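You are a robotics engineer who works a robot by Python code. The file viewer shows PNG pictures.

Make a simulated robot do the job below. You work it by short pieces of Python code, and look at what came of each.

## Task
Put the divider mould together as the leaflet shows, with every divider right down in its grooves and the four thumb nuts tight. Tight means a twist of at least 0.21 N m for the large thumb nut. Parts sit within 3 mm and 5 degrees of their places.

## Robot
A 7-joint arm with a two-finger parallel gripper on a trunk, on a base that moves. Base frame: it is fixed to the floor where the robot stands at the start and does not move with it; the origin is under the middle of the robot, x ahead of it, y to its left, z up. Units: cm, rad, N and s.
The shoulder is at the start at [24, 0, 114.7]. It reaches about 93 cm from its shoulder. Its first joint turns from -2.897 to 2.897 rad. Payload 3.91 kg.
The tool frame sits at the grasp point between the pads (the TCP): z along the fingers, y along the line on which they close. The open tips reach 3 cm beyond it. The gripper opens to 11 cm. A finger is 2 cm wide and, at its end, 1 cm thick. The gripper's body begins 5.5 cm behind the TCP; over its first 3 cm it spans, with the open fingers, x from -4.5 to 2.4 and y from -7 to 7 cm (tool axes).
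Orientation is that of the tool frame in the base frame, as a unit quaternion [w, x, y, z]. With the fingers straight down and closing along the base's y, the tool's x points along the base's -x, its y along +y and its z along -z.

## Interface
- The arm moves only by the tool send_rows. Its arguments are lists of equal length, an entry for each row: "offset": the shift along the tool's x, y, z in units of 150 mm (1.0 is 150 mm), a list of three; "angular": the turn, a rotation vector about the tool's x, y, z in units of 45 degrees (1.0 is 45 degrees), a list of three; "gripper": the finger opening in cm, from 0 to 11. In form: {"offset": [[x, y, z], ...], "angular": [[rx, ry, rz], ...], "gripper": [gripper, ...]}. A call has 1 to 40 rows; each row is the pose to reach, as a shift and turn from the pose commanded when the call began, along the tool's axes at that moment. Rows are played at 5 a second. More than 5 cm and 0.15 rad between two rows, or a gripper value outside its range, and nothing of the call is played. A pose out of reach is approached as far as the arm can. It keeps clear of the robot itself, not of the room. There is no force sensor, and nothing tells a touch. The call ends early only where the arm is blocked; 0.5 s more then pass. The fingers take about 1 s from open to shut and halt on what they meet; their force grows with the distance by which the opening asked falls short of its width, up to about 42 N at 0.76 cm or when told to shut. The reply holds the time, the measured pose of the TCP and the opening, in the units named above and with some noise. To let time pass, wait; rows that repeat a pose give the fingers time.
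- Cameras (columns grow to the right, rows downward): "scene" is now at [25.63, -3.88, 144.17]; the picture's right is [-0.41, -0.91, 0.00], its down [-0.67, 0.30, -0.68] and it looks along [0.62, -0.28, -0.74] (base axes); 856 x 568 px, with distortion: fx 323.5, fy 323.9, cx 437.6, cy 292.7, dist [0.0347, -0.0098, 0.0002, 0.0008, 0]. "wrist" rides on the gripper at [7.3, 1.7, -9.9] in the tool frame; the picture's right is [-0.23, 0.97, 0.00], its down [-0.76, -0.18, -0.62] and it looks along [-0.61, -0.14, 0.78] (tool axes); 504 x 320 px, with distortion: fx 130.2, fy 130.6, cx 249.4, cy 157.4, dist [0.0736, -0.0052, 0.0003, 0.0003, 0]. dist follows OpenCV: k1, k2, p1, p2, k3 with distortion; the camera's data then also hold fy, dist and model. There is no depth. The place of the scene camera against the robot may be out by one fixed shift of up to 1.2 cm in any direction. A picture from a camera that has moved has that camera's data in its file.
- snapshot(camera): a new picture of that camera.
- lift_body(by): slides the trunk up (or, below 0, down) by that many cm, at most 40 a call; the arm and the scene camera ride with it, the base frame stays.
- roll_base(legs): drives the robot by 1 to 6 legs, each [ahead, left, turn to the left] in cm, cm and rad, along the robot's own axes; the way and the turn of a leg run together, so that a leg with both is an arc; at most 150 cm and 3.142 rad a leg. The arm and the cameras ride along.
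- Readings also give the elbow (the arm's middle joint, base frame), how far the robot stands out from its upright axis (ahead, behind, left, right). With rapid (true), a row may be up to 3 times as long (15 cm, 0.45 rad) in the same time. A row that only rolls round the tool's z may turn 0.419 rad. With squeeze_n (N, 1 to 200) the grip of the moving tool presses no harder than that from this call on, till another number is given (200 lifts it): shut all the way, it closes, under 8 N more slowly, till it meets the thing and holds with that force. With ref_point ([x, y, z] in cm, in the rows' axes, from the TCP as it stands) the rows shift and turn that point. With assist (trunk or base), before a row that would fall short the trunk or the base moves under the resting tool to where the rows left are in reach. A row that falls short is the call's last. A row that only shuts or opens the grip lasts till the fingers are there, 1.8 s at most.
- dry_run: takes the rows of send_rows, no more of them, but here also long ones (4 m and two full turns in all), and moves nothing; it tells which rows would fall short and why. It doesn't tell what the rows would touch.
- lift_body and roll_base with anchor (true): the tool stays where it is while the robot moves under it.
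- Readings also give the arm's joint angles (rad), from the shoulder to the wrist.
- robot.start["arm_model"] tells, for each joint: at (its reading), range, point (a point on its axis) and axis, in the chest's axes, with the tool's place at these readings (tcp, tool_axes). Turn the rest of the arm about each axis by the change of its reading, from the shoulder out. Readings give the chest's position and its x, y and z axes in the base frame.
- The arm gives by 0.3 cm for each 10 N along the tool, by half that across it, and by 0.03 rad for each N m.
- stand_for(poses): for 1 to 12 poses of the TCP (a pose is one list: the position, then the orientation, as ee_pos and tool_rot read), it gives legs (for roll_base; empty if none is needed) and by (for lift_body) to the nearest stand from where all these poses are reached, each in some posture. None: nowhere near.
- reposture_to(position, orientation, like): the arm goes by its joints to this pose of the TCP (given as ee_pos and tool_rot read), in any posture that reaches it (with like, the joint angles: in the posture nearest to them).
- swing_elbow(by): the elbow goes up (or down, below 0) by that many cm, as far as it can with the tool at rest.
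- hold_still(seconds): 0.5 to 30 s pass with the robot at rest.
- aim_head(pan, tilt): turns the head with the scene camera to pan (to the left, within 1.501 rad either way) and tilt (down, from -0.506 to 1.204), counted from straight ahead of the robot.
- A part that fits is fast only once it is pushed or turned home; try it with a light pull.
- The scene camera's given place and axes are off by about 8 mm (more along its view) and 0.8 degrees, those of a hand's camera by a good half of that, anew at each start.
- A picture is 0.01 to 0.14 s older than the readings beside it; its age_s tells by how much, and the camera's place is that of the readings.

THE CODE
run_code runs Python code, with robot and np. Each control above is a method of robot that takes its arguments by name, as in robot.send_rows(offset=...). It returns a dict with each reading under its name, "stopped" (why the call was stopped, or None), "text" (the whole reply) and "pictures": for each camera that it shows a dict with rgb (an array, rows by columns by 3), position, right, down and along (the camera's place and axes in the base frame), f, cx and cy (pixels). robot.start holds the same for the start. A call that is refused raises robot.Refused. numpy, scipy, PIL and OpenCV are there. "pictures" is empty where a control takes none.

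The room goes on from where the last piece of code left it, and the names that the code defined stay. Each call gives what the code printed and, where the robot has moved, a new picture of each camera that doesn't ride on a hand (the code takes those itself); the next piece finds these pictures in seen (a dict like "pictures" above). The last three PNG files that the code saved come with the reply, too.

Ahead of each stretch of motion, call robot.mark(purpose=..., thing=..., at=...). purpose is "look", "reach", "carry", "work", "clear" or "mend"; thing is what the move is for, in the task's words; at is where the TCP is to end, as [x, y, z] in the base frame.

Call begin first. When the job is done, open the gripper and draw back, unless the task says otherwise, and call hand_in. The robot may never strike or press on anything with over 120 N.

Request:
begin()

```text
The code runs in /workdir/runs/start0.
t: 0.0
ee_pos: [40.01, -38.46, 117.48]
tool_rot: [0.0, 0.0, 1.0, 0.0]
finger_gap: 11.02
joint angles: [0.218, 1.756, 1.075, 1.897, 1.213, 1.965, 0.908]
elbow: [57.53, -10.45, 122.89]
trunk travel left (down, up): [-66.2, 2.0]
robot x, y, heading: [0.08, -0.07, -0.001]
stands out: [64.4, 34.0, 34.0, 45.4]
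chest position: [14.03, -0.01, 114.94]
chest axes: [[1.0, 0.0, 0.0], [0.0, 1.0, 0.0], [0.0, 0.0, 1.0]]
head pan, tilt: [-0.422, 0.826]
at 0 s; pictures: scene
```

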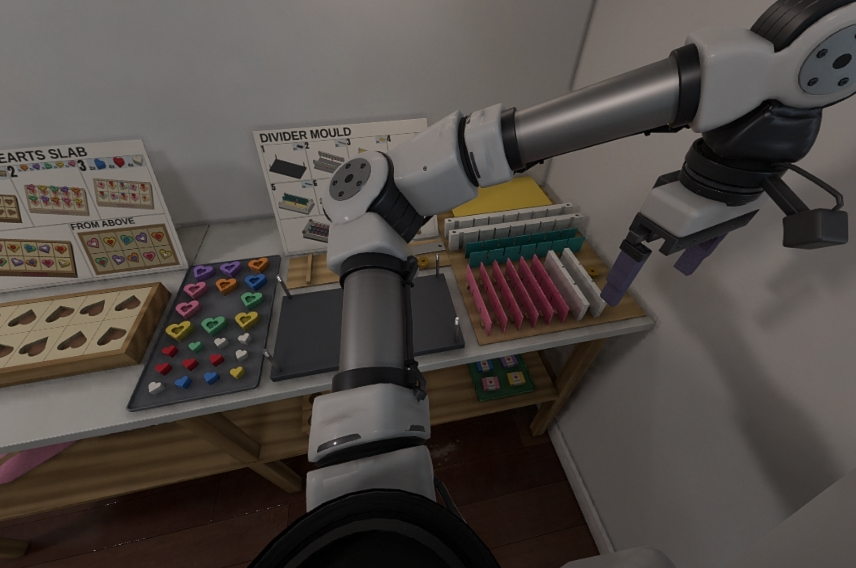

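```python
import numpy as np, cv2
from PIL import Image
print({k:(v if k!='pictures' else None) for k,v in robot.start.items()})
for k,p in robot.start['pictures'].items():
    print(k,{a:(b if a!='rgb' else b.shape) for a,b in p.items()})
p=robot.start['pictures']['scene']
im=Image.fromarray(p['rgb'])
im.crop((230,100,680,400)).resize((1800,1200),Image.LANCZOS).save('a.png')
r=robot.snapshot(camera='wrist')
print(r.keys()); print(r['text'])
w=r['pictures']['wrist']
print({a:(b if a!='rgb' else b.shape) for a,b in w.items()})
Image.fromarray(w['rgb']).resize((1512,960),Image.LANCZOS).save('w.png')
```

```text
{'stopped': None, 'text': 't: 0.0\nee_pos: [40.01, -38.46, 117.48]\ntool_rot: [0.0, 0.0, 1.0, 0.0]\nfinger_gap: 11.02\njoint angles: [0.218, 1.756, 1.075, 1.897, 1.213, 1.965, 0.908]\nelbow: [57.53, -10.45, 122.89]\ntrunk travel left (down, up): [-66.2, 2.0]\nrobot x, y, heading: [0.08, -0.07, -0.001]\nstands out: [64.4, 34.0, 34.0, 45.4]\nchest position: [14.03, -0.01, 114.94]\nchest axes: [[1.0, 0.0, 0.0], [0.0, 1.0, 0.0], [0.0, 0.0, 1.0]]\nhead pan, tilt: [-0.422, 0.826]', 't': 0.0, 'ee_pos': [40.01, -38.46, 117.48], 'tool_rot': [0.0, 0.0, 1.0, 0.0], 'finger_gap': 11.02, 'joint angles': [0.218, 1.756, 1.075, 1.897, 1.213, 1.965, 0.908], 'elbow': [57.53, -10.45, 122.89], 'trunk travel left (down, up)': [-66.2, 2.0], 'robot x, y, heading': [0.08, -0.07, -0.001], 'stands out': [64.4, 34.0, 34.0, 45.4], 'chest position': [14.03, -0.01, 114.94], 'chest axes': [[1.0, 0.0, 0.0], [0.0, 1.0, 0.0], [0.0, 0.0, 1.0]], 'head pan, tilt': [-0.422, 0.826], 'pictures': None, 'arm_model': {'at': [0.21729, 1.7551, 1.07495, 1.89787, 1.21248, 1.96454, 0.9074], 'range': [[-2.86234, 2.86234], [-1.15192, 2.16421], [-2.56563, 2.56563], [0.03491, 2.56563], [-2.86234, 2.86234], [-2.00713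, 2.00713], [-3.00197, 3.00197]], 'point': [[10.0, 0.0, 10.0], [10.0, 0.0, 0.0], [20.37, -2.29, 1.98], [43.59, -10.59, 8.25], [39.93, -20.63, 13.82], [26.01, -38.44, 23.22], [26.01, -38.44, 16.22]], 'axis': [[0.0, 0.0, -1.0], [-0.2156, -0.9765, 0.0], [0.9599, -0.212, 0.1833], [0.0548, -0.4994, -0.8646], [-0.5687, -0.7274, 0.3841], [0.7878, -0.6159, 0.0001], [-0.0002, -0.0004, -1.0]], 'slides': [False, False, False, False, False, False, False], 'tcp': [26.01, -38.45, 2.72], 'tool_axes': [[-1.0, 0.0002, 0.0002], [0.0002, 1.0, -0.0004], [-0.0002, -0.0004, -1.0]]}}
scene {'position': array([ 25.63,  -3.88, 144.17]), 'right': array([-0.4095, -0.9123,  0.    ]), 'down': array([-0.6707,  0.3011, -0.6778]), 'along': array([ 0.6184, -0.2776, -0.7352]), 'f': 323.5, 'cx': 437.6, 'cy': 292.7, 'fy': 323.9, 'dist': array([ 0.0347, -0.0098,  0.0002,  0.0008,  0.    ]), 'model': 'radial', 'age_s': 0.113, 'rgb': (568, 856, 3)}
wrist {'position': array([ 32.78, -36.72, 127.45]), 'right': array([ 2.272e-01,  9.738e-01, -6.000e-04]), 'down': array([ 0.7617, -0.1773,  0.6232]), 'along': array([ 0.6068, -0.1421, -0.782 ]), 'f': 130.2, 'cx': 249.4, 'cy': 157.4, 'fy': 130.6, 'dist': array([ 0.0736, -0.0052,  0.0003,  0.0003,  0.    ]), 'model': 'radial', 'age_s': 0.098, 'rgb': (320, 504, 3)}
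dict_keys(['stopped', 'text', 'taken', 'pictures'])
taken
{'position': array([ 32.78, -36.72, 127.45]), 'right': array([ 2.272e-01,  9.738e-01, -6.000e-04]), 'down': array([ 0.7617, -0.1773,  0.6232]), 'along': array([ 0.6068, -0.1421, -0.782 ]), 'f': 130.2, 'cx': 249.4, 'cy': 157.4, 'fy': 130.6, 'dist': array([ 0.0736, -0.0052,  0.0003,  0.0003,  0.    ]), 'model': 'radial', 'age_s': 0.098, 'rgb': (320, 504, 3)}
at 0 s; pictures: a.png, w.png
```

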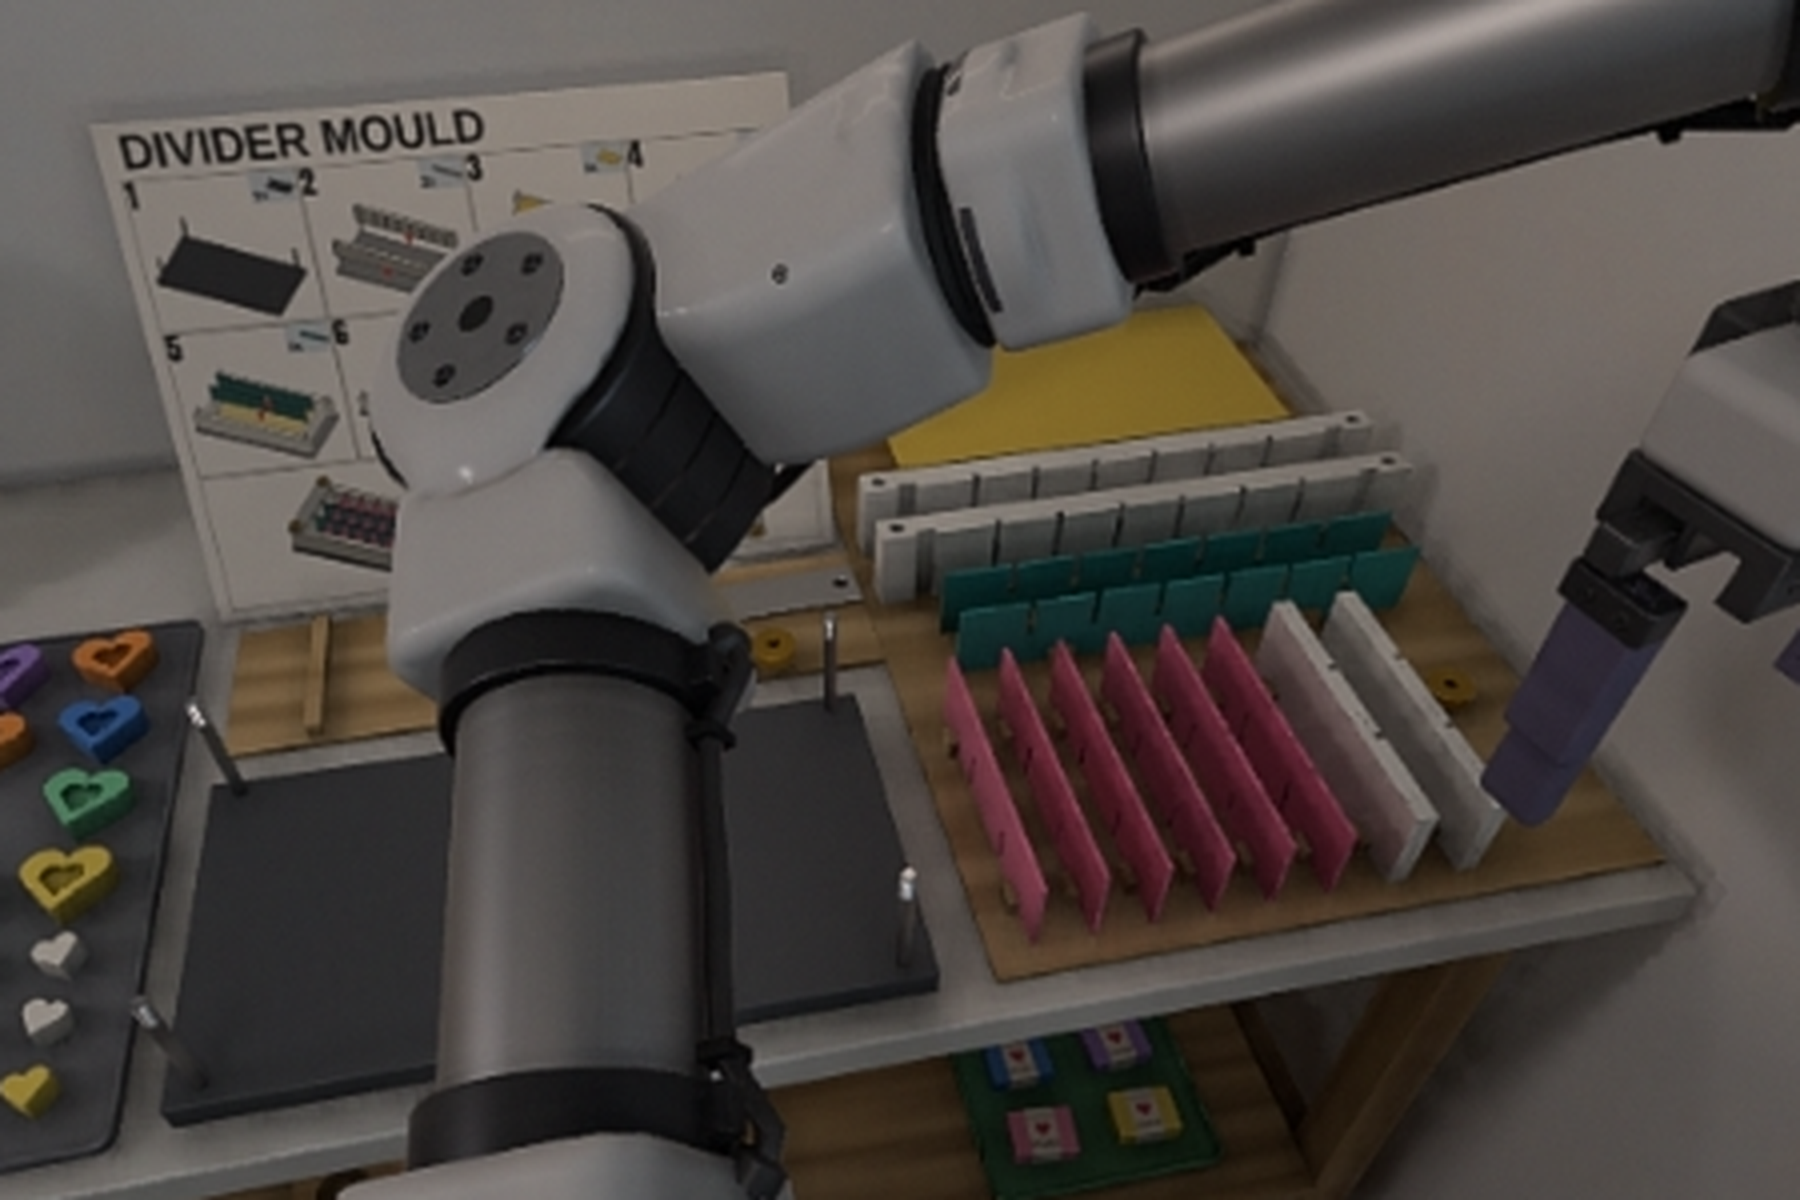

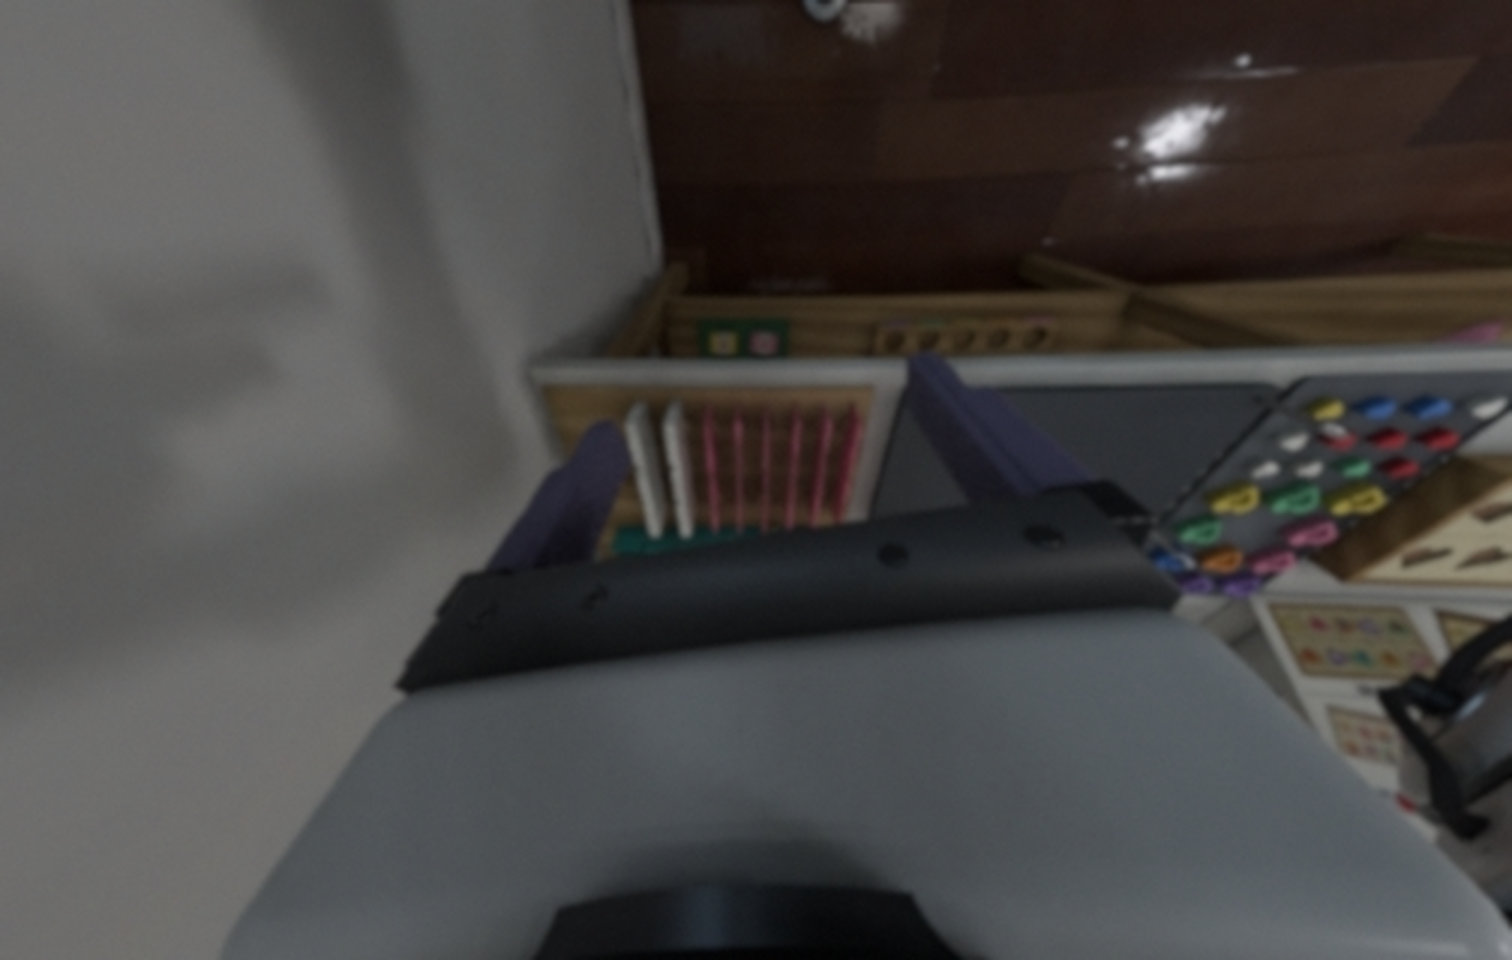

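```python
lib = r'''
import numpy as np, cv2, pickle
from PIL import Image, ImageDraw
from scipy.spatial.transform import Rotation as Rot
def Kof(p): return np.array([[p['f'],0,p['cx']],[0,p.get('fy',p['f']),p['cy']],[0,0,1.]])
def Rof(p):
    R=np.array([p['right'],p['down'],p['along']],float)
    U,S,Vt=np.linalg.svd(R); return U@Vt
def ray(p,uv):
    uv=np.array(uv,float).reshape(-1,1,2)
    n=cv2.undistortPointsIter(uv,Kof(p),np.array(p['dist'],float),None,None,(cv2.TERM_CRITERIA_COUNT|cv2.TERM_CRITERIA_EPS,100,1e-9)).reshape(-1,2)
    d=np.c_[n,np.ones(len(n))]@Rof(p)
    d/=np.linalg.norm(d,axis=1,keepdims=True)
    return d if len(d)>1 else d[0]
def proj(p,X):
    X=np.array(X,float); one=X.ndim==1; X=X.reshape(-1,3)
    c=(X-np.array(p['position']))@Rof(p).T
    x=c[:,0]/c[:,2]; y=c[:,1]/c[:,2]; k1,k2,p1,p2,k3=p['dist']
    r2=x*x+y*y; s=1+k1*r2+k2*r2*r2+k3*r2**3
    xd=x*s+2*p1*x*y+p2*(r2+2*x*x); yd=y*s+p1*(r2+2*y*y)+2*p2*x*y
    uv=np.c_[p['f']*xd+p['cx'],p.get('fy',p['f'])*yd+p['cy']]
    return uv[0] if one else uv
def onz(p,uv,z):
    d=ray(p,uv); o=np.array(p['position'],float)
    if d.ndim==1: return o+d*(z-o[2])/d[2]
    return o+d*((z-o[2])/d[:,2])[:,None]
def onplane(p,uv,P0,n):
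    d=ray(p,uv); o=np.array(p['position'],float); n=np.array(n,float)
    t=((np.array(P0)-o)@n)/(d@n)
    return o+d*(t if d.ndim==1 else t[:,None])
def tri(obs):
    A=np.zeros((3,3));b=np.zeros(3)
    for p,uv in obs:
        d=ray(p,uv);M=np.eye(3)-np.outer(d,d);A+=M;b+=M@np.array(p['position'])
    X=np.linalg.solve(A,b)
    return X,[np.round(proj(p,X)-uv,2) for p,uv in obs]
def crop(p,box,s,name,grid=None,gain=1.0,pts=None,lines=None,gamma=1.0):
    a=p['rgb'] if isinstance(p,dict) else p
    x0,y0,x1,y1=[int(v) for v in box]
    a=np.clip(255*(np.clip(a.astype(np.float32)*gain/255,0,1))**gamma,0,255)
    M=np.array([[s,0,(0.5-x0)*s-0.5],[0,s,(0.5-y0)*s-0.5]],float)
    b=cv2.warpAffine(a.astype(np.float32),M,(int((x1-x0)*s),int((y1-y0)*s)),flags=cv2.INTER_CUBIC)
    im=Image.fromarray(np.clip(b,0,255).astype(np.uint8)); d=ImageDraw.Draw(im)
    f=lambda u,v:((u-x0+0.5)*s-0.5,(v-y0+0.5)*s-0.5)
    if grid:
        for u in range((x0//grid+1)*grid,x1,grid):
            X=f(u,0)[0]; d.line([(X,0),(X,8)],fill=(255,255,0)); d.text((X+2,8),str(u),fill=(255,255,0))
            for v in range((y0//grid+1)*grid,y1,grid):
                Y=f(0,v)[1]; d.ellipse([X-1,Y-1,X+1,Y+1],fill=(255,255,0))
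        for v in range((y0//grid+1)*grid,y1,grid):
            Y=f(0,v)[1]; d.line([(0,Y),(8,Y)],fill=(255,255,0)); d.text((10,Y-5),str(v),fill=(255,255,0))
    if pts is not None:
        for u,v in pts:
            X,Y=f(u,v); d.line([(X-5,Y),(X+5,Y)],fill=(255,0,0)); d.line([(X,Y-5),(X,Y+5)],fill=(255,0,0))
    if lines is not None:
        for L in lines:
            d.line([f(u,v) for u,v in L],fill=(0,255,0))
    if name: im.save(name)
    return im
def q2R(q): return Rot.from_quat([q[1],q[2],q[3],q[0]]).as_matrix()
def R2q(R):
    q=Rot.from_matrix(R).as_quat(); return [float(q[3]),float(q[0]),float(q[1]),float(q[2])]
'''
open('lib.py','w').write(lib); exec(lib)
np.set_printoptions(precision=3,suppress=True,linewidth=160)
S0=robot.start['pictures']['scene']; W0=w
print(tri([(S0,(655,321)),(W0,(533/3,372/3))]))
print(tri([(S0,(230+1000/4,100+978/4)),(W0,(875/3,388/3))]))
print(tri([(S0,(230+1663/4,100+860/4)),(W0,(543/3,385/3))]))
print(tri([(S0,(237,372)),(W0,(1328/3,408/3))]))
print(tri([(S0,(156,386)),(W0,(1490/3,406/3))]))
help(robot)
```

```text
(array([ 44.414, -60.477,  91.638]), [array([1.45, 1.48]), array([0.75, 1.25])])
(array([ 56.211, -27.457,  86.926]), [array([0.73, 1.97]), array([0.14, 1.28])])
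(array([ 46.369, -60.896,  90.794]), [array([2.2 , 2.41]), array([1.09, 1.95])])
(array([70.624, 18.839, 86.412]), [array([0.31, 1.76]), array([0.01, 1.08])])
(array([73.663, 32.471, 86.605]), [array([0.21, 1.46]), array([0.  , 0.89])])
Help on Robot in module __main__ object:

class Robot(builtins.object)
 |  Methods defined here:
 |
 |  __getattr__(self, name)
 |
 |  __init__(self)
 |      Initialize self.  See help(type(self)) for accurate signature.
 |
 |  ----------------------------------------------------------------------
 |  Data descriptors defined here:
 |
 |  __dict__
 |      dictionary for instance variables
 |
 |  __weakref__
 |      list of weak references to the object
 |
 |  ----------------------------------------------------------------------
 |  Data and other attributes defined here:
 |
 |  Refused = <class '__main__.Refused'>
at 0 s; pictures: none, as the robot has not moved
```

```python
lib2=r'''
def ortho(p,z,xr,yr,s,name,gain=1.5,grid=5,origin=(0,0),ang=0.0):
    # top view: up = +x', left = +y'
    H=int((xr[1]-xr[0])*s);W=int((yr[1]-yr[0])*s)
    xs=xr[1]-(np.arange(H)+.5)/s; ys=yr[1]-(np.arange(W)+.5)/s
    X,Y=np.meshgrid(xs,ys,indexing='ij')
    c,sn=np.cos(ang),np.sin(ang)
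    P=np.c_[origin[0]+c*X.ravel()-sn*Y.ravel(),origin[1]+sn*X.ravel()+c*Y.ravel(),np.full(X.size,z)]
    uv=proj(p,P).astype(np.float32)
    b=cv2.remap(p['rgb'].astype(np.float32),uv[:,0].reshape(H,W),uv[:,1].reshape(H,W),cv2.INTER_CUBIC)
    im=Image.fromarray(np.clip(b*gain,0,255).astype(np.uint8)); d=ImageDraw.Draw(im)
    if grid:
        for x in np.arange(np.ceil(xr[0]/grid)*grid,xr[1],grid):
            r=(xr[1]-x)*s-.5; d.text((2,r-5),'%g'%x,fill=(255,255,0))
            for y in np.arange(np.ceil(yr[0]/grid)*grid,yr[1],grid):
                cc=(yr[1]-y)*s-.5; d.ellipse([cc-1,r-1,cc+1,r+1],fill=(255,255,0))
        for y in np.arange(np.ceil(yr[0]/grid)*grid,yr[1],grid):
            d.text(((yr[1]-y)*s-6,2),'%g'%y,fill=(255,255,0))
    if name: im.save(name)
    return im
'''
open('lib.py','a').write(lib2); exec(lib2)
ortho(S0,86,(30,130),(-90,50),11,'a.png')
for uv in [(655,321),(0,447),(272,380),(464,346),(443,274),(283,297),(640,180),(548,186),(0,240)]:
    print(uv,onz(S0,uv,86))
```

```text
(655, 321) [ 46.859 -66.602  86.   ]
(0, 447) [72.615 55.073 86.   ]
(272, 380) [66.72  12.982 86.   ]
(464, 346) [ 58.254 -24.66   86.   ]
(443, 274) [ 79.973 -29.802  86.   ]
(283, 297) [88.488  8.602 86.   ]
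(640, 180) [  94.579 -112.879   86.   ]
(548, 186) [104.811 -81.451  86.   ]
(0, 240) [142.748  77.272  86.   ]
at 0 s; pictures: a.png
```

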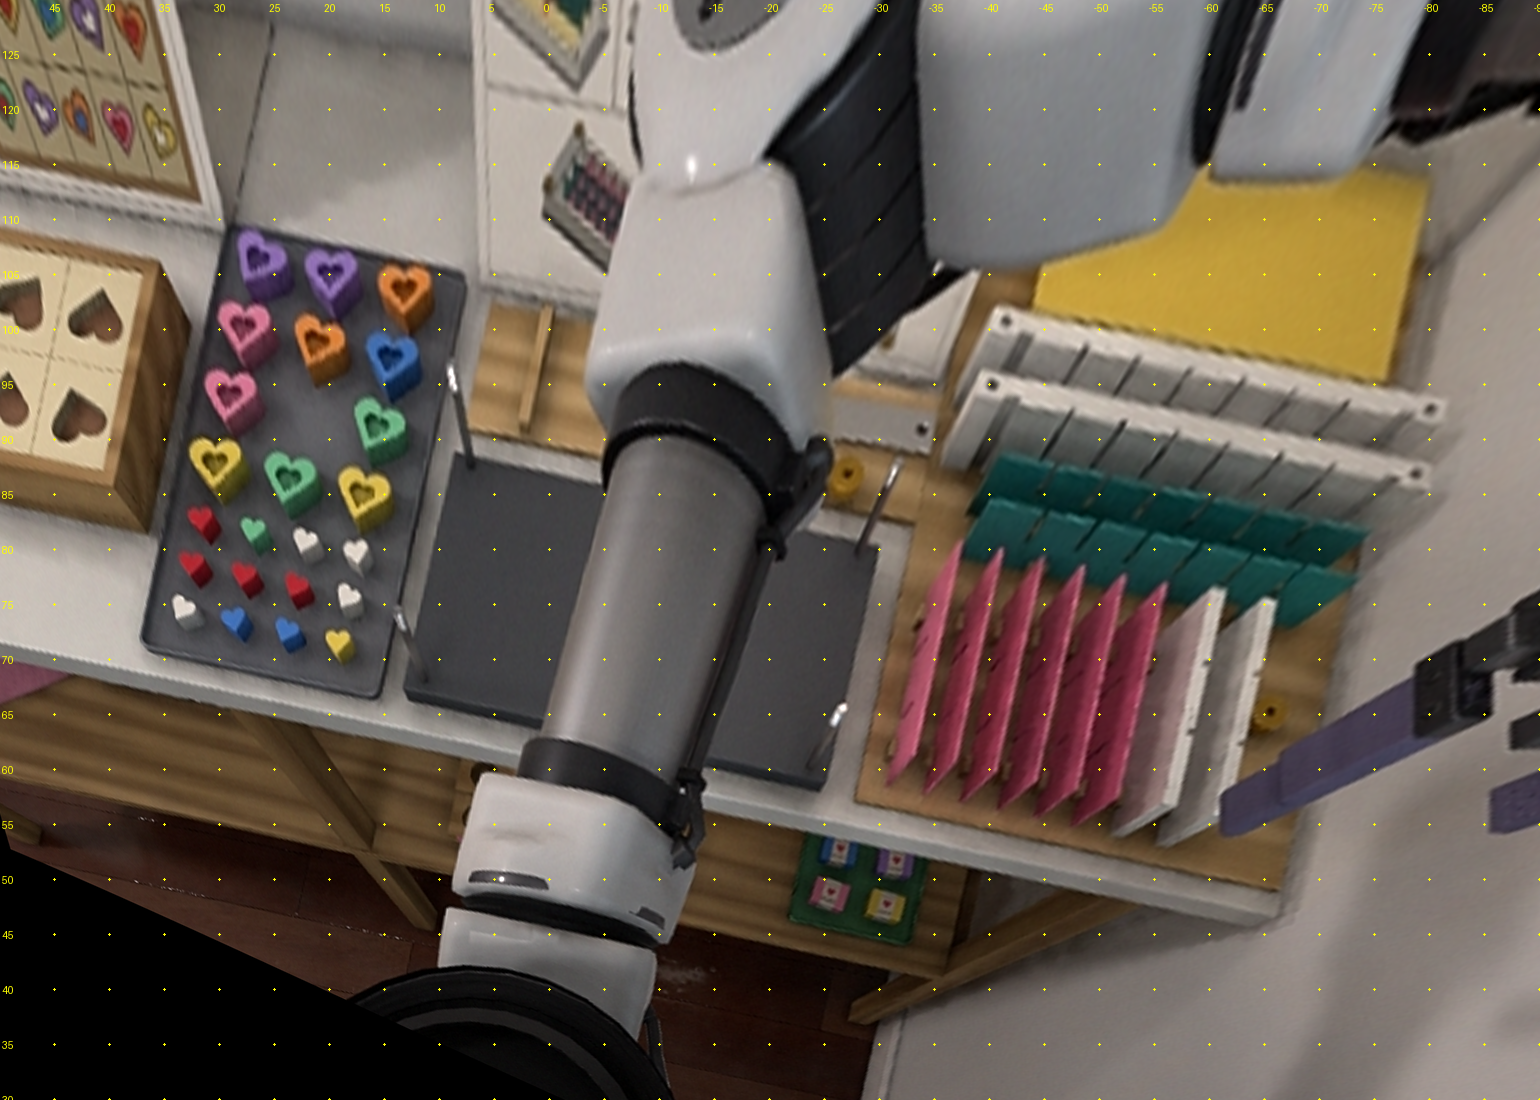

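```python
lib3=r'''
def snap(cam,n=6):
    acc=None;ps=[]
    for i in range(n):
        p=robot.snapshot(camera=cam)['pictures'][cam]; ps.append(p)
        acc=p['rgb'].astype(np.float32) if acc is None else acc+p['rgb']
    q=dict(ps[-1]); q['rgb']=acc/n
    for k in ['position','right','down','along']: q[k]=np.mean([p[k] for p in ps],axis=0)
    return q
AM=robot.start['arm_model']
def fk(q,pts=False):
    T=np.eye(4); P=[]
    for i in range(7):
        a=np.array(AM['axis'][i]);a=a/np.linalg.norm(a);p=np.array(AM['point'][i])
        P.append(T[:3,:3]@p+T[:3,3])
        R=Rot.from_rotvec(a*(q[i]-AM['at'][i])).as_matrix()
        M=np.eye(4);M[:3,:3]=R;M[:3,3]=p-R@p;T=T@M
    pos=T[:3,:3]@np.array(AM['tcp'])+T[:3,3]; R=T[:3,:3]@np.array(AM['tool_axes']).T
    return (pos,R,np.array(P)) if pts else (pos,R)
'''
open('lib.py','a').write(lib3); exec(lib3)
import time
t0=time.time()
S0a=snap('scene',12); print(time.time()-t0)
print(S0a['position'],S0a['along'])
crop(S0a,(400,160,660,350),7,'a.png',gain=1.7,grid=20)
crop(S0a,(240,110,440,270),8,'b.png',gain=1.6,grid=20)
print(fk(AM['at'],True))
print(fk([0]*7,True))
```

```text
12.657289028167725
[ 25.63  -3.88 144.17] [ 0.618 -0.278 -0.735]
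(array([ 26.01, -38.45,   2.72]), array([[-1.,  0., -0.],
       [ 0.,  1., -0.],
       [ 0., -0., -1.]]), array([[ 10.  ,   0.  ,  10.  ],
       [ 10.  ,   0.  ,   0.  ],
       [ 20.37,  -2.29,   1.98],
       [ 43.59, -10.59,   8.25],
       [ 39.93, -20.63,  13.82],
       [ 26.01, -38.44,  23.22],
       [ 26.01, -38.44,  16.22]]))
(array([ 10.011,  -0.007, -92.506]), array([[-1., -0.,  0.],
       [-0.,  1., -0.],
       [-0., -0., -1.]]), array([[ 10.   ,   0.   ,  10.   ],
       [ 10.   ,   0.   ,   0.   ],
       [ 10.   ,  -0.   , -10.803],
       [ 13.524,   0.002, -36.001],
       [ 10.   ,   0.003, -47.525],
       [ 10.004,  -0.002, -72.006],
       [ 10.008,  -0.002, -79.006]]))
at 0 s; pictures: a.png, b.png
```

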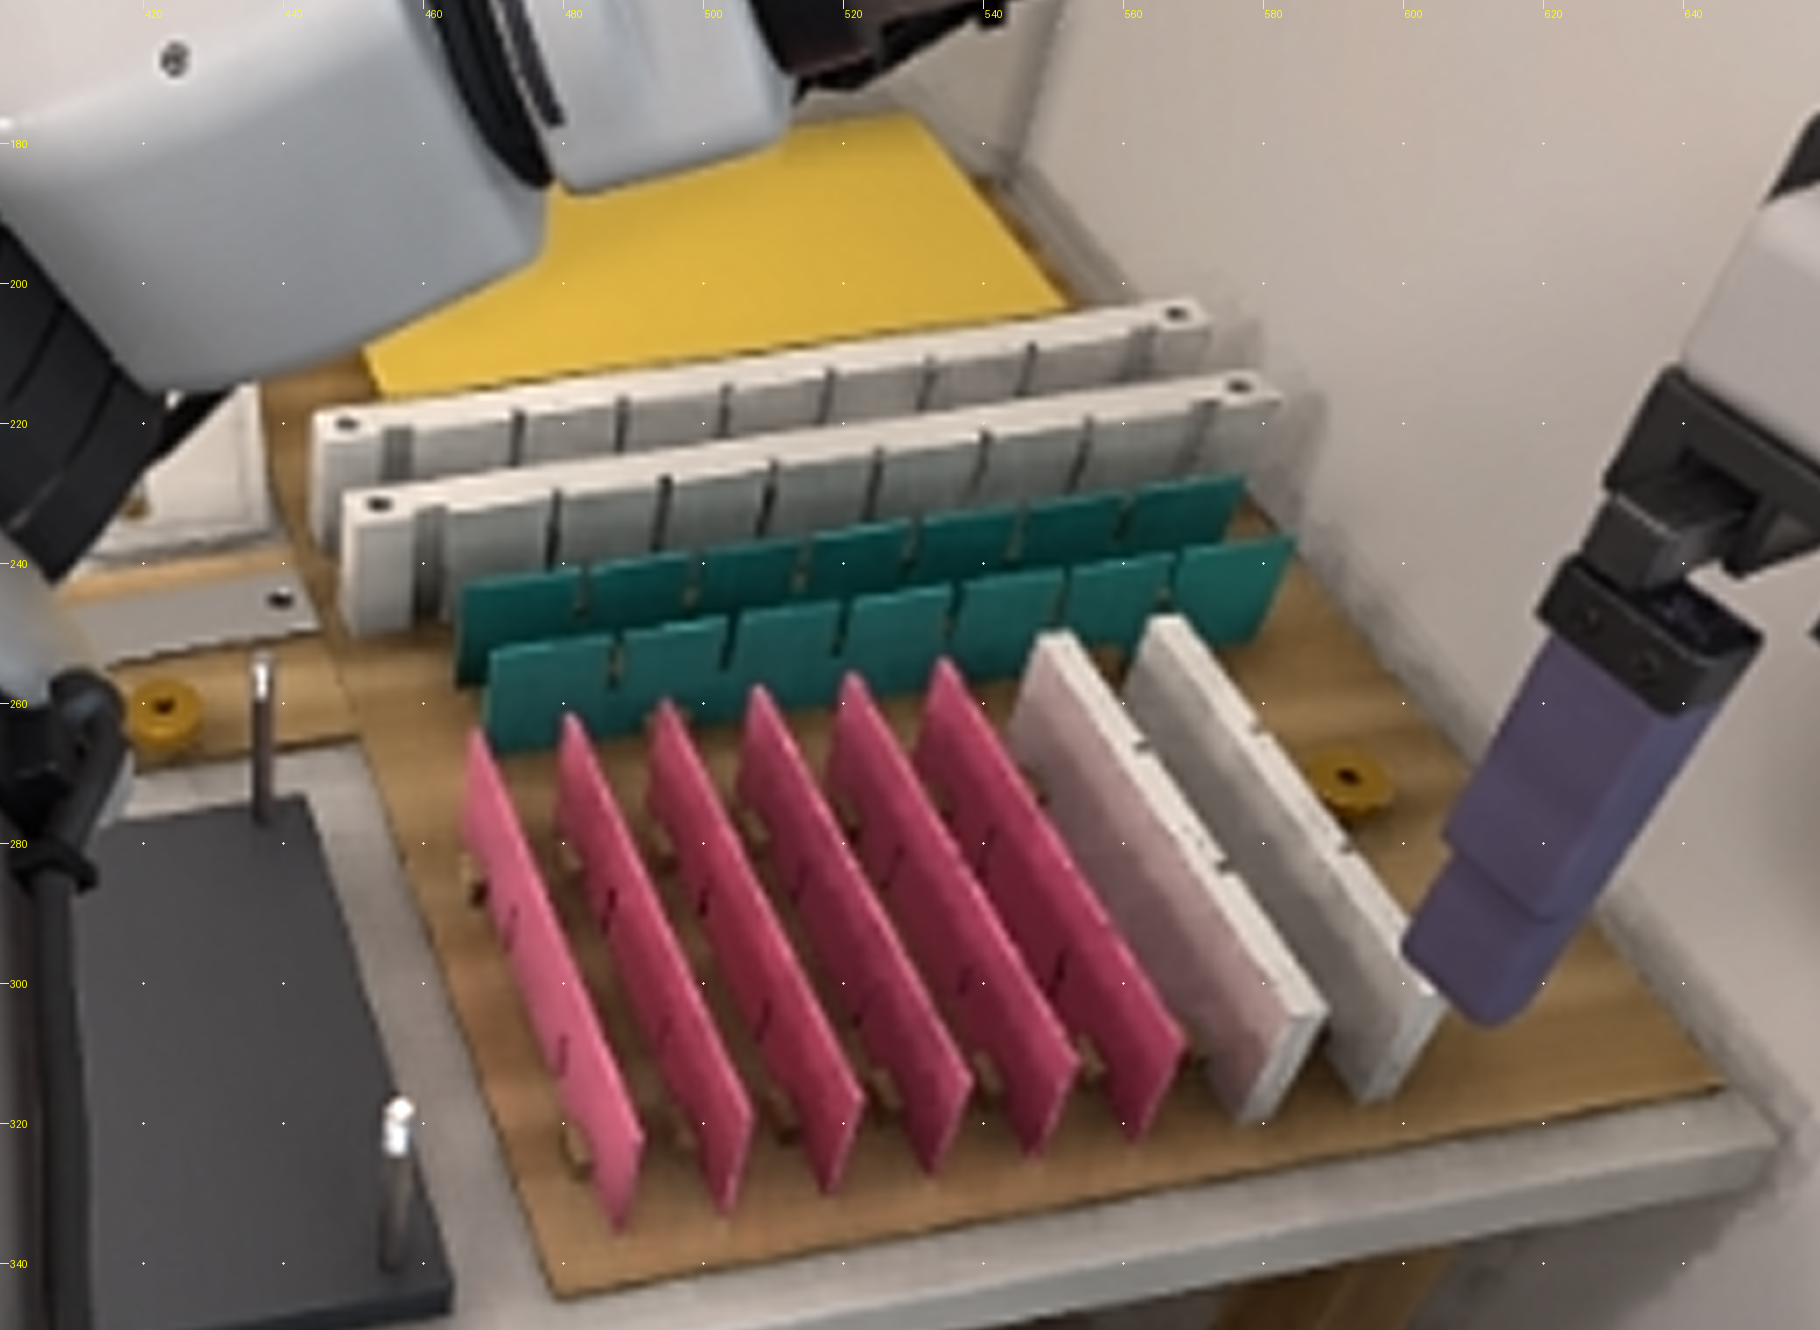

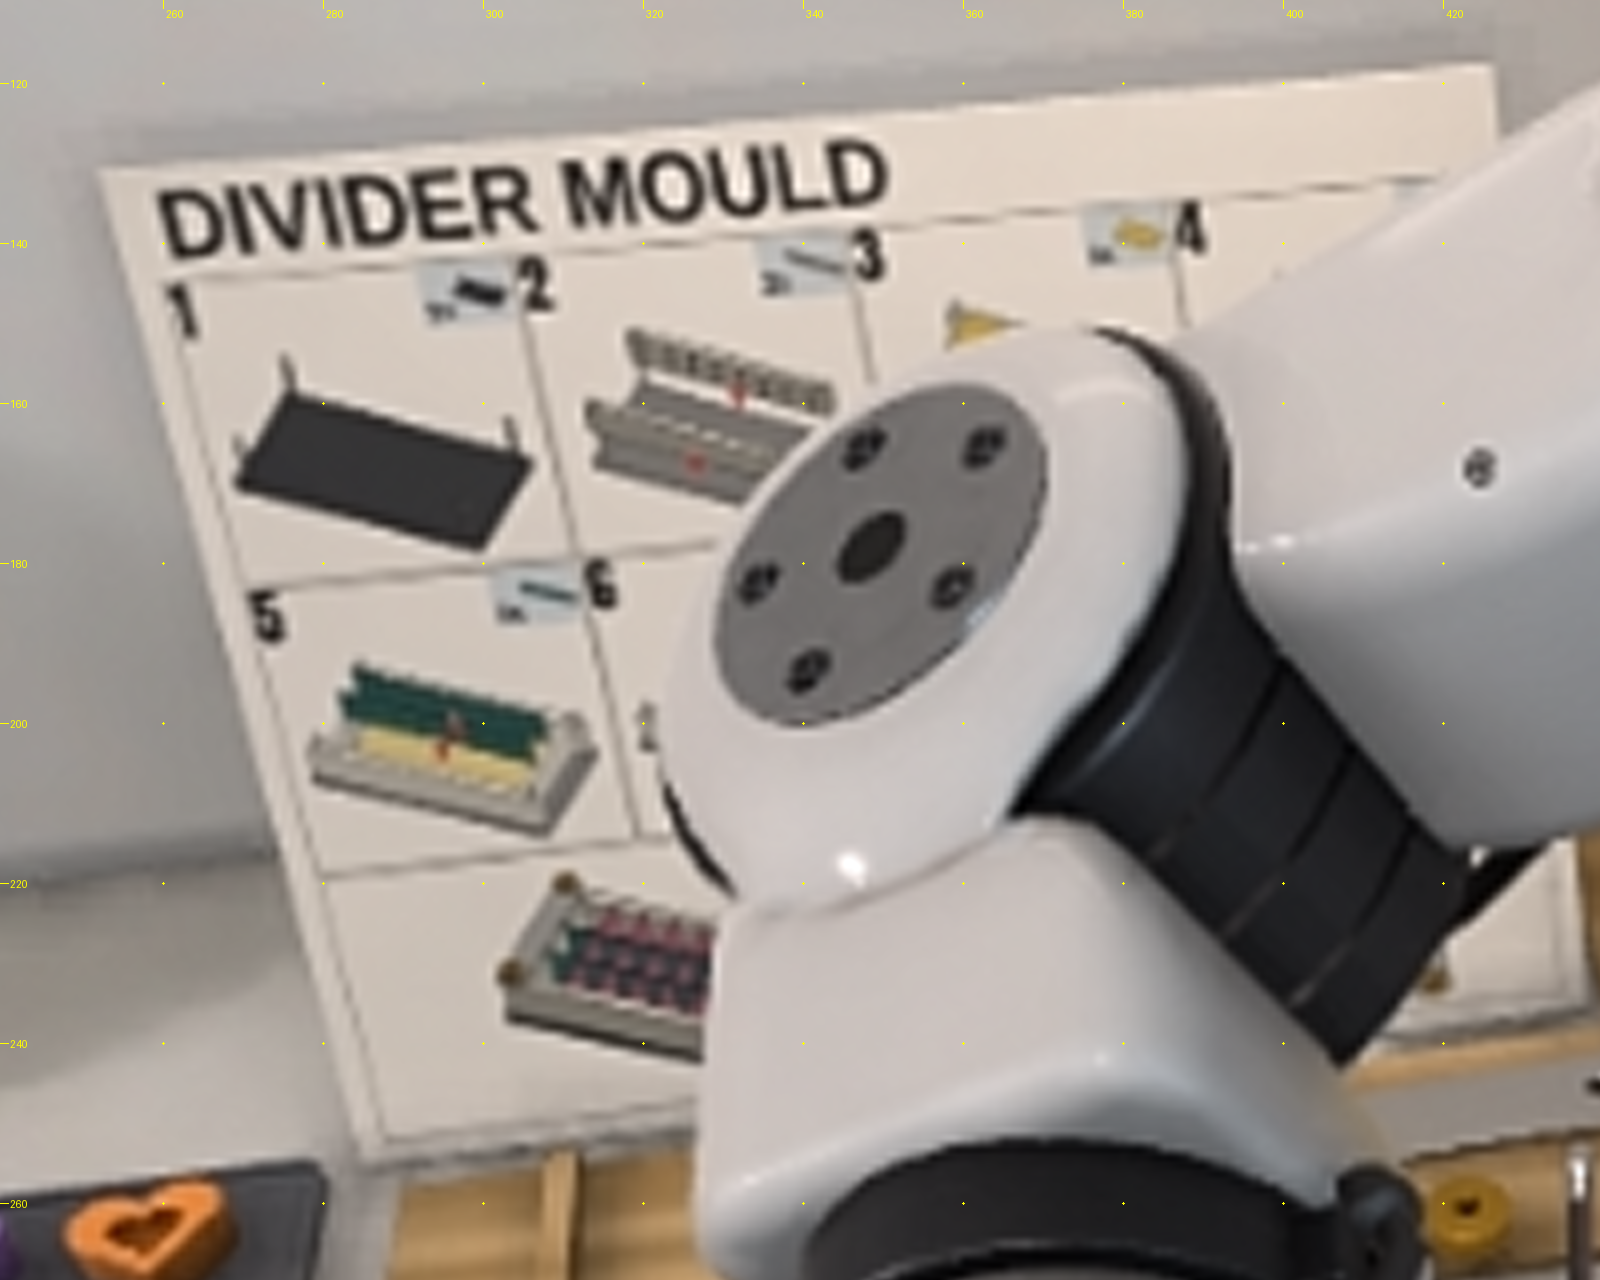

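```python
lib4=r'''
from scipy.spatial.transform import Slerp
TH=np.radians(-12.0)
def Rz(a): return Rot.from_rotvec([0,0,a]).as_matrix()
def Rdown(yaw):
    # tool x points along world angle yaw, z down
    x=np.array([np.cos(yaw),np.sin(yaw),0]);z=np.array([0,0,-1.]);return np.c_[x,np.cross(z,x),z]
def T2W(p): return Rz(TH)@np.array(p,float) if np.ndim(p)==1 else np.array(p,float)@Rz(TH).T
def W2T(p): return Rz(-TH)@np.array(p,float) if np.ndim(p)==1 else np.array(p,float)@Rz(-TH).T
def rows_from(poses,p0,R0):
    off=[];ang=[];g=[];prev=np.zeros(3)
    for p,R,gg in poses:
        off.append((R0.T@(np.array(p)-p0)/15).tolist())
        rv=Rot.from_matrix(R0.T@R).as_rotvec(); n=np.linalg.norm(rv)
        if n>1e-6:
            c=[rv/n*(n+2*np.pi*k) for k in (-1,0,1)]; rv=min(c,key=lambda x:np.linalg.norm(x-prev))
        prev=rv; ang.append((rv/(np.pi/4)).tolist()); g.append(float(np.clip(gg,0,11)))
    return dict(offset=off,angular=ang,gripper=g)
'''
open('lib.py','a').write(lib4); exec(lib4)
p0=np.array(robot.start['ee_pos']);R0=q2R(robot.start['tool_rot'])
for yaw in (90,270):
    ps=[(p0+(np.array([68,-22,112])-p0)*s,Rdown(np.radians(180+(yaw-180)*s)),4) for s in np.linspace(0,1,13)[1:]]
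    r=robot.dry_run(**rows_from(ps,p0,R0)); print(r)
for nm,uv,z in [('W1L',(453.5,231.5),92),('W1R',(576.5,214.7),92),('W2L',(449,220.2),92),('W2R',(567.5,204.3),92),('wall corner',(654,321),86),('stud FR',(437,277),87),('stud NR',(455.5,340.5),87),('stud FL',(290,298.5),87),('stud NL',(280,372),87),('nut',(592,271),87.5),('nut',(423,260.5),87.5),('linerFR',(530,176),87),('linerNL',(454,215.5),87),('tray',(479,345),86.3),('tray',(645,315),86.3),('leaf',(284,254),86),('leaf',(440,238),86)]:
    print(nm,W2T(onz(S0a,uv,z)))
```

```text
{'stopped': None, 'text': 'would fall short: row 11, 12 (row 11: joint 6, 7 at its end (1 is at the shoulder); short by 1.3 cm and 0.052 rad; another posture of the arm reaches the last pose; with assist the robot looks for a place from which the rows are in reach)', 'would fall short': 'row 11, 12 (row 11: joint 6, 7 at its end (1 is at the shoulder); short by 1.3 cm and 0.052 rad; another posture of the arm reaches the last pose; with assist the robot looks for a place from which the rows are in reach)', 'pictures': {}}
{'stopped': None, 'text': 'every row is in reach', 'every row is in reach': '', 'pictures': {}}
W1L [ 93.559 -17.38   92.   ]
W1R [ 93.627 -52.709  92.   ]
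W2L [ 98.785 -17.409  92.   ]
W2R [ 99.001 -52.762  92.   ]
wall corner [ 59.727 -55.19   86.   ]
stud FR [ 82.677 -10.566  87.   ]
stud NR [ 63.184 -10.385  87.   ]
stud FL [82.914 24.738 87.   ]
stud NL [63.374 24.857 87.   ]
nut [ 76.014 -49.037  87.5  ]
nut [88.97  -8.161 87.5  ]
linerFR [125.663 -53.642  87.   ]
linerNL [107.841 -21.3    87.   ]
tray [ 61.499 -15.106  86.3  ]
tray [ 61.47 -54.06  86.3 ]
leaf [101.164  28.169  86.   ]
leaf [ 99.175 -14.988  86.   ]
at 0 s; pictures: scene
```

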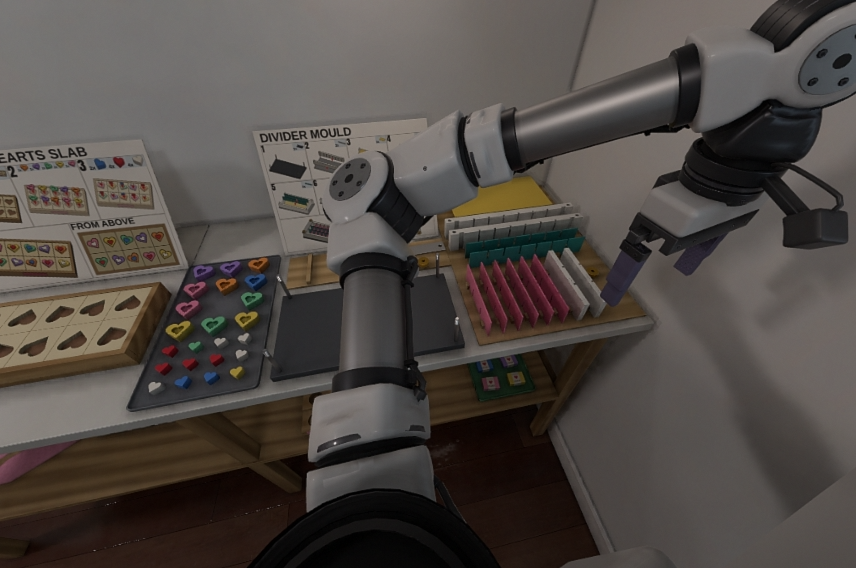

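```python
lib5=r'''
class St: pass
if 'st' not in globals():
    st=St(); st.p=np.array(robot.start['ee_pos'],float); st.R=q2R(robot.start['tool_rot']); st.g=11.0; st.last=robot.start; st.log=[]
def plan(wps,v=18.,w=0.65,acc=0.5,p0=None,R0=None,g0=None):
    # wps: list of dict(p,R,g,v,r) ; returns list of (p,R,g) at 5 Hz
    P=[st.p if p0 is None else np.array(p0,float)];Rs=[st.R if R0 is None else R0];G=[st.g if g0 is None else g0];V=[v];RR=[0];Wv=[w]
    for a in wps:
        P.append(np.array(a.get('p',P[-1]),float));Rs.append(a.get('R',Rs[-1]));G.append(a.get('g',G[-1]));V.append(a.get('v',v));RR.append(a.get('r',0));Wv.append(a.get('w',w))
    n=len(P); L=[np.linalg.norm(P[i+1]-P[i]) for i in range(n-1)]
    RV=[Rot.from_matrix(Rs[i].T@Rs[i+1]).as_rotvec() for i in range(n-1)]
    D=[max(L[i]/V[i+1],np.linalg.norm(RV[i])/Wv[i+1],abs(G[i+1]-G[i])/10.,1e-3) for i in range(n-1)]
    T=np.r_[0,np.cumsum(D)]
    def lin(t):
        i=min(max(np.searchsorted(T,t,side='right')-1,0),n-2); s=(t-T[i])/D[i]
        return i,s,P[i]+(P[i+1]-P[i])*s
    def at(t):
        i,s,p=lin(t)
        for k in range(1,n-1):
            if RR[k]>0 and L[k-1]>1e-6 and L[k]>1e-6:
                ta=min(RR[k]/L[k-1],.5)*D[k-1]; tb=min(RR[k]/L[k],.5)*D[k]
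                if T[k]-ta<t<T[k]+tb:
                    a=lin(T[k]-ta)[2];b=lin(T[k]+tb)[2]
                    x=.5*(t-T[k]+ta)/ta if t<T[k] else .5+.5*(t-T[k])/tb
                    p=(1-x)**2*a+2*x*(1-x)*P[k]+x*x*b
        return p,Rs[i]@Rot.from_rotvec(RV[i]*s).as_matrix(),G[i]+(G[i+1]-G[i])*s
    tot=T[-1]; a=min(acc,tot); N=max(1,int(np.ceil((tot+a)/0.2-1e-6))); out=[]
    for k in range(1,N+1):
        t=(tot+a)*k/N
        if t<a: s=t*t/(2*a)
        elif t<tot: s=t-a/2
        else: s=tot-(tot+a-t)**2/(2*a)
        out.append(at(min(s,tot)))
    return out
def meas(r=None):
    r=r or st.last; return np.array(r['ee_pos'],float),q2R(r['tool_rot'])
def sync():
    st.p,st.R=meas()
def report(r=None):
    r=r or st.last; p,R=meas(r); e=Rot.from_matrix(R@st.R.T).as_rotvec()
    print('t',r['t'],'T',W2T(p),'err',W2T(p-st.p),'rot err(mrad)',np.round(W2T(e)*1000,1),'gap',r['finger_gap'],'q',r['joint angles'],'elbow',np.round(W2T(r['elbow']),1),'chest z',r['chest position'][2],'stopped',r['stopped'])
def play(poses,quiet=False,**kw):
    while poses:
        n=len(poses); k=n if n<=40 else int(np.ceil(n/np.ceil(n/40)))
        part,poses=poses[:k],poses[k:]
        r=robot.send_rows(**rows_from(part,st.p,st.R),**kw)
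        st.p,st.R,st.g=np.array(part[-1][0]),part[-1][1],part[-1][2]; st.last=r
        st.log.append((st.p.copy(),st.R.copy(),{a:b for a,b in r.items() if a!='pictures'}))
        if r['stopped'] or 'short' in r['text']:
            print('!!',r['text']); report(r); return r
    if not quiet: report(r)
    return r
def dry(poses,p0=None,R0=None):
    if len(poses)>40: poses=poses[len(poses)%2==0::2] if len(poses)<=80 else poses[(len(poses)-1)%3::3]
    return robot.dry_run(**rows_from(poses,st.p if p0 is None else p0,st.R if R0 is None else R0))['text']
def go(wps,v=18.,w=0.65,acc=0.5,check=True,quiet=False,**kw):
    ps=plan(wps,v,w,acc)
    if check:
        d=dry(ps)
        if 'every row' not in d: print('DRY:',d); raise RuntimeError('not in reach')
    return play(ps,quiet,**kw)
def RT(yaw_deg): return Rdown(TH+np.radians(yaw_deg))
def mark(purpose,thing,at): robot.mark(purpose=purpose,thing=thing,at=[float(x) for x in at])
def save(name,obj): pickle.dump(obj,open(name+'.pkl','wb'))
'''
open('lib.py','a').write(lib5); exec(lib5)
PIC={'S0':S0a,'W0':snap('wrist',4)}
mark('reach','long wall',T2W([93.6,-35,106]))
r=go([dict(p=[58,-30,113],R=Rdown(np.radians(220)),r=8,g=8),dict(p=[78,-25,106],R=Rdown(np.radians(270)),g=4.0)])
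print(r['text']); print(r['pictures'].keys())
PIC['S1']=snap('scene',5); PIC['W1']=snap('wrist',5)
crop(PIC['W1'],(0,0,504,320),3,'w.png',gain=1.5)
```

```text
t 3.9 T [ 81.711  -8.201 105.89 ] err [ 0.217  0.036 -0.11 ] rot err(mrad) [-0.6  2.8 -2.8] gap 4.42 q [-0.253, 1.773, 1.511, 1.34, 1.384, 1.674, 0.469] elbow [ 56.9  17.4 122.3] chest z 114.67 stopped None
t: 3.9
ee_pos: [78.22, -25.01, 105.89]
tool_rot: [-0.001, -0.706, 0.708, 0.001]
finger_gap: 4.42
joint angles: [-0.253, 1.773, 1.511, 1.34, 1.384, 1.674, 0.469]
elbow: [59.26, 5.23, 122.34]
joints allow a turn about the tool's z of: [2.443, -3.491]
trunk travel left (down, up): [-66.2, 2.0]
robot x, y, heading: [0.08, -0.07, -0.001]
stands out: [83.8, 34.0, 34.0, 35.0]
chest position: [14.04, -0.11, 114.67]
chest axes: [[1.0, 0.0, 0.0], [0.0, 1.0, 0.0], [0.0, 0.0, 1.0]]
head pan, tilt: [-0.422, 0.826]
dict_keys([])
at 4 s; pictures: scene, w.png
```

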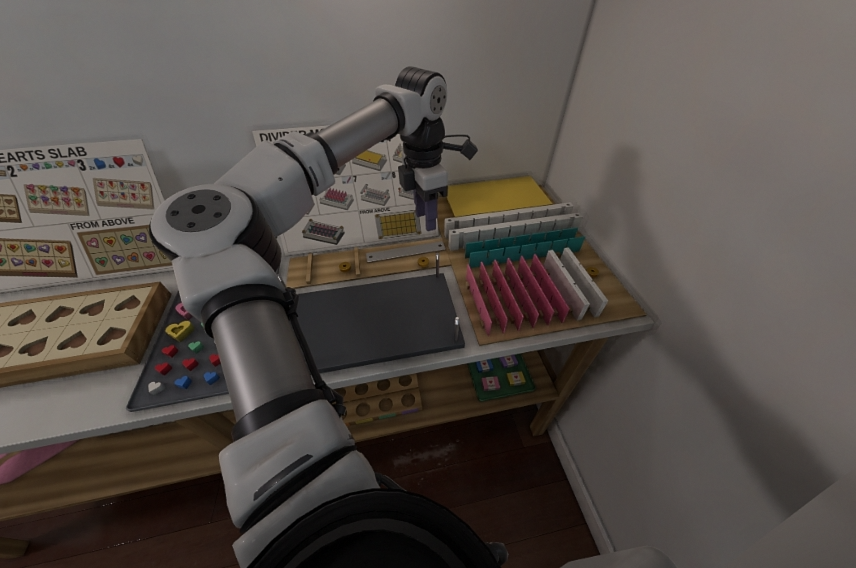

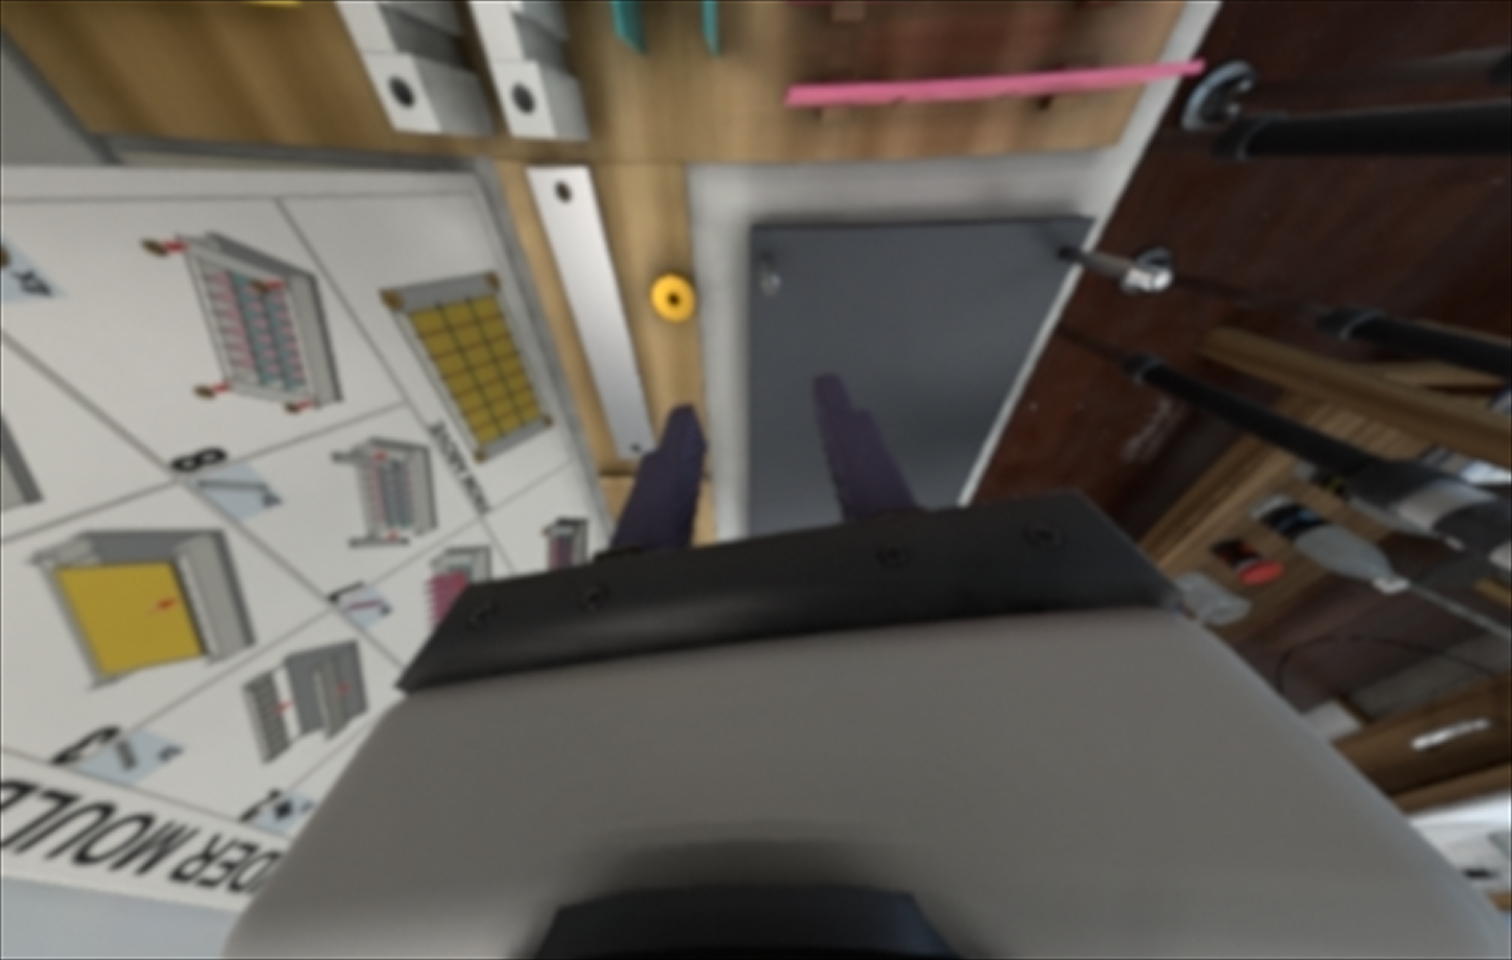

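```python
crop(PIC['S1'],(270,140,470,300),9,'a.png',gain=1.6,grid=20)
def view(p,along,up,f,size,name,gain=1.5):
    a=np.array(along,float);a/=np.linalg.norm(a);r=np.cross(a,up);r/=np.linalg.norm(r);d=np.cross(a,r)
    W,H=size;U,V=np.meshgrid(np.arange(W)-W/2,np.arange(H)-H/2)
    D=a[None]+U.reshape(-1,1)/f*r+V.reshape(-1,1)/f*d
    uv=proj(p,np.array(p['position'])+D).astype(np.float32); uv[(D@Rof(p)[2])/np.linalg.norm(D,axis=1)<0.25]=-10
    b=cv2.remap(p['rgb'].astype(np.float32),uv[:,0].reshape(H,W),uv[:,1].reshape(H,W),cv2.INTER_CUBIC)
    Image.fromarray(np.clip(b*gain,0,255).astype(np.uint8)).save(name)
view(PIC['W1'],T2W([1,0.3,-0.7]),[0,0,1],700,(1500,1100),'b.png')
view(PIC['W1'],T2W([-0.8,0.4,-1]),[0,0,1],500,(1300,1000),'c.png',gain=2.2)
```

```text
at 4 s; pictures: a.png, b.png, c.png
```

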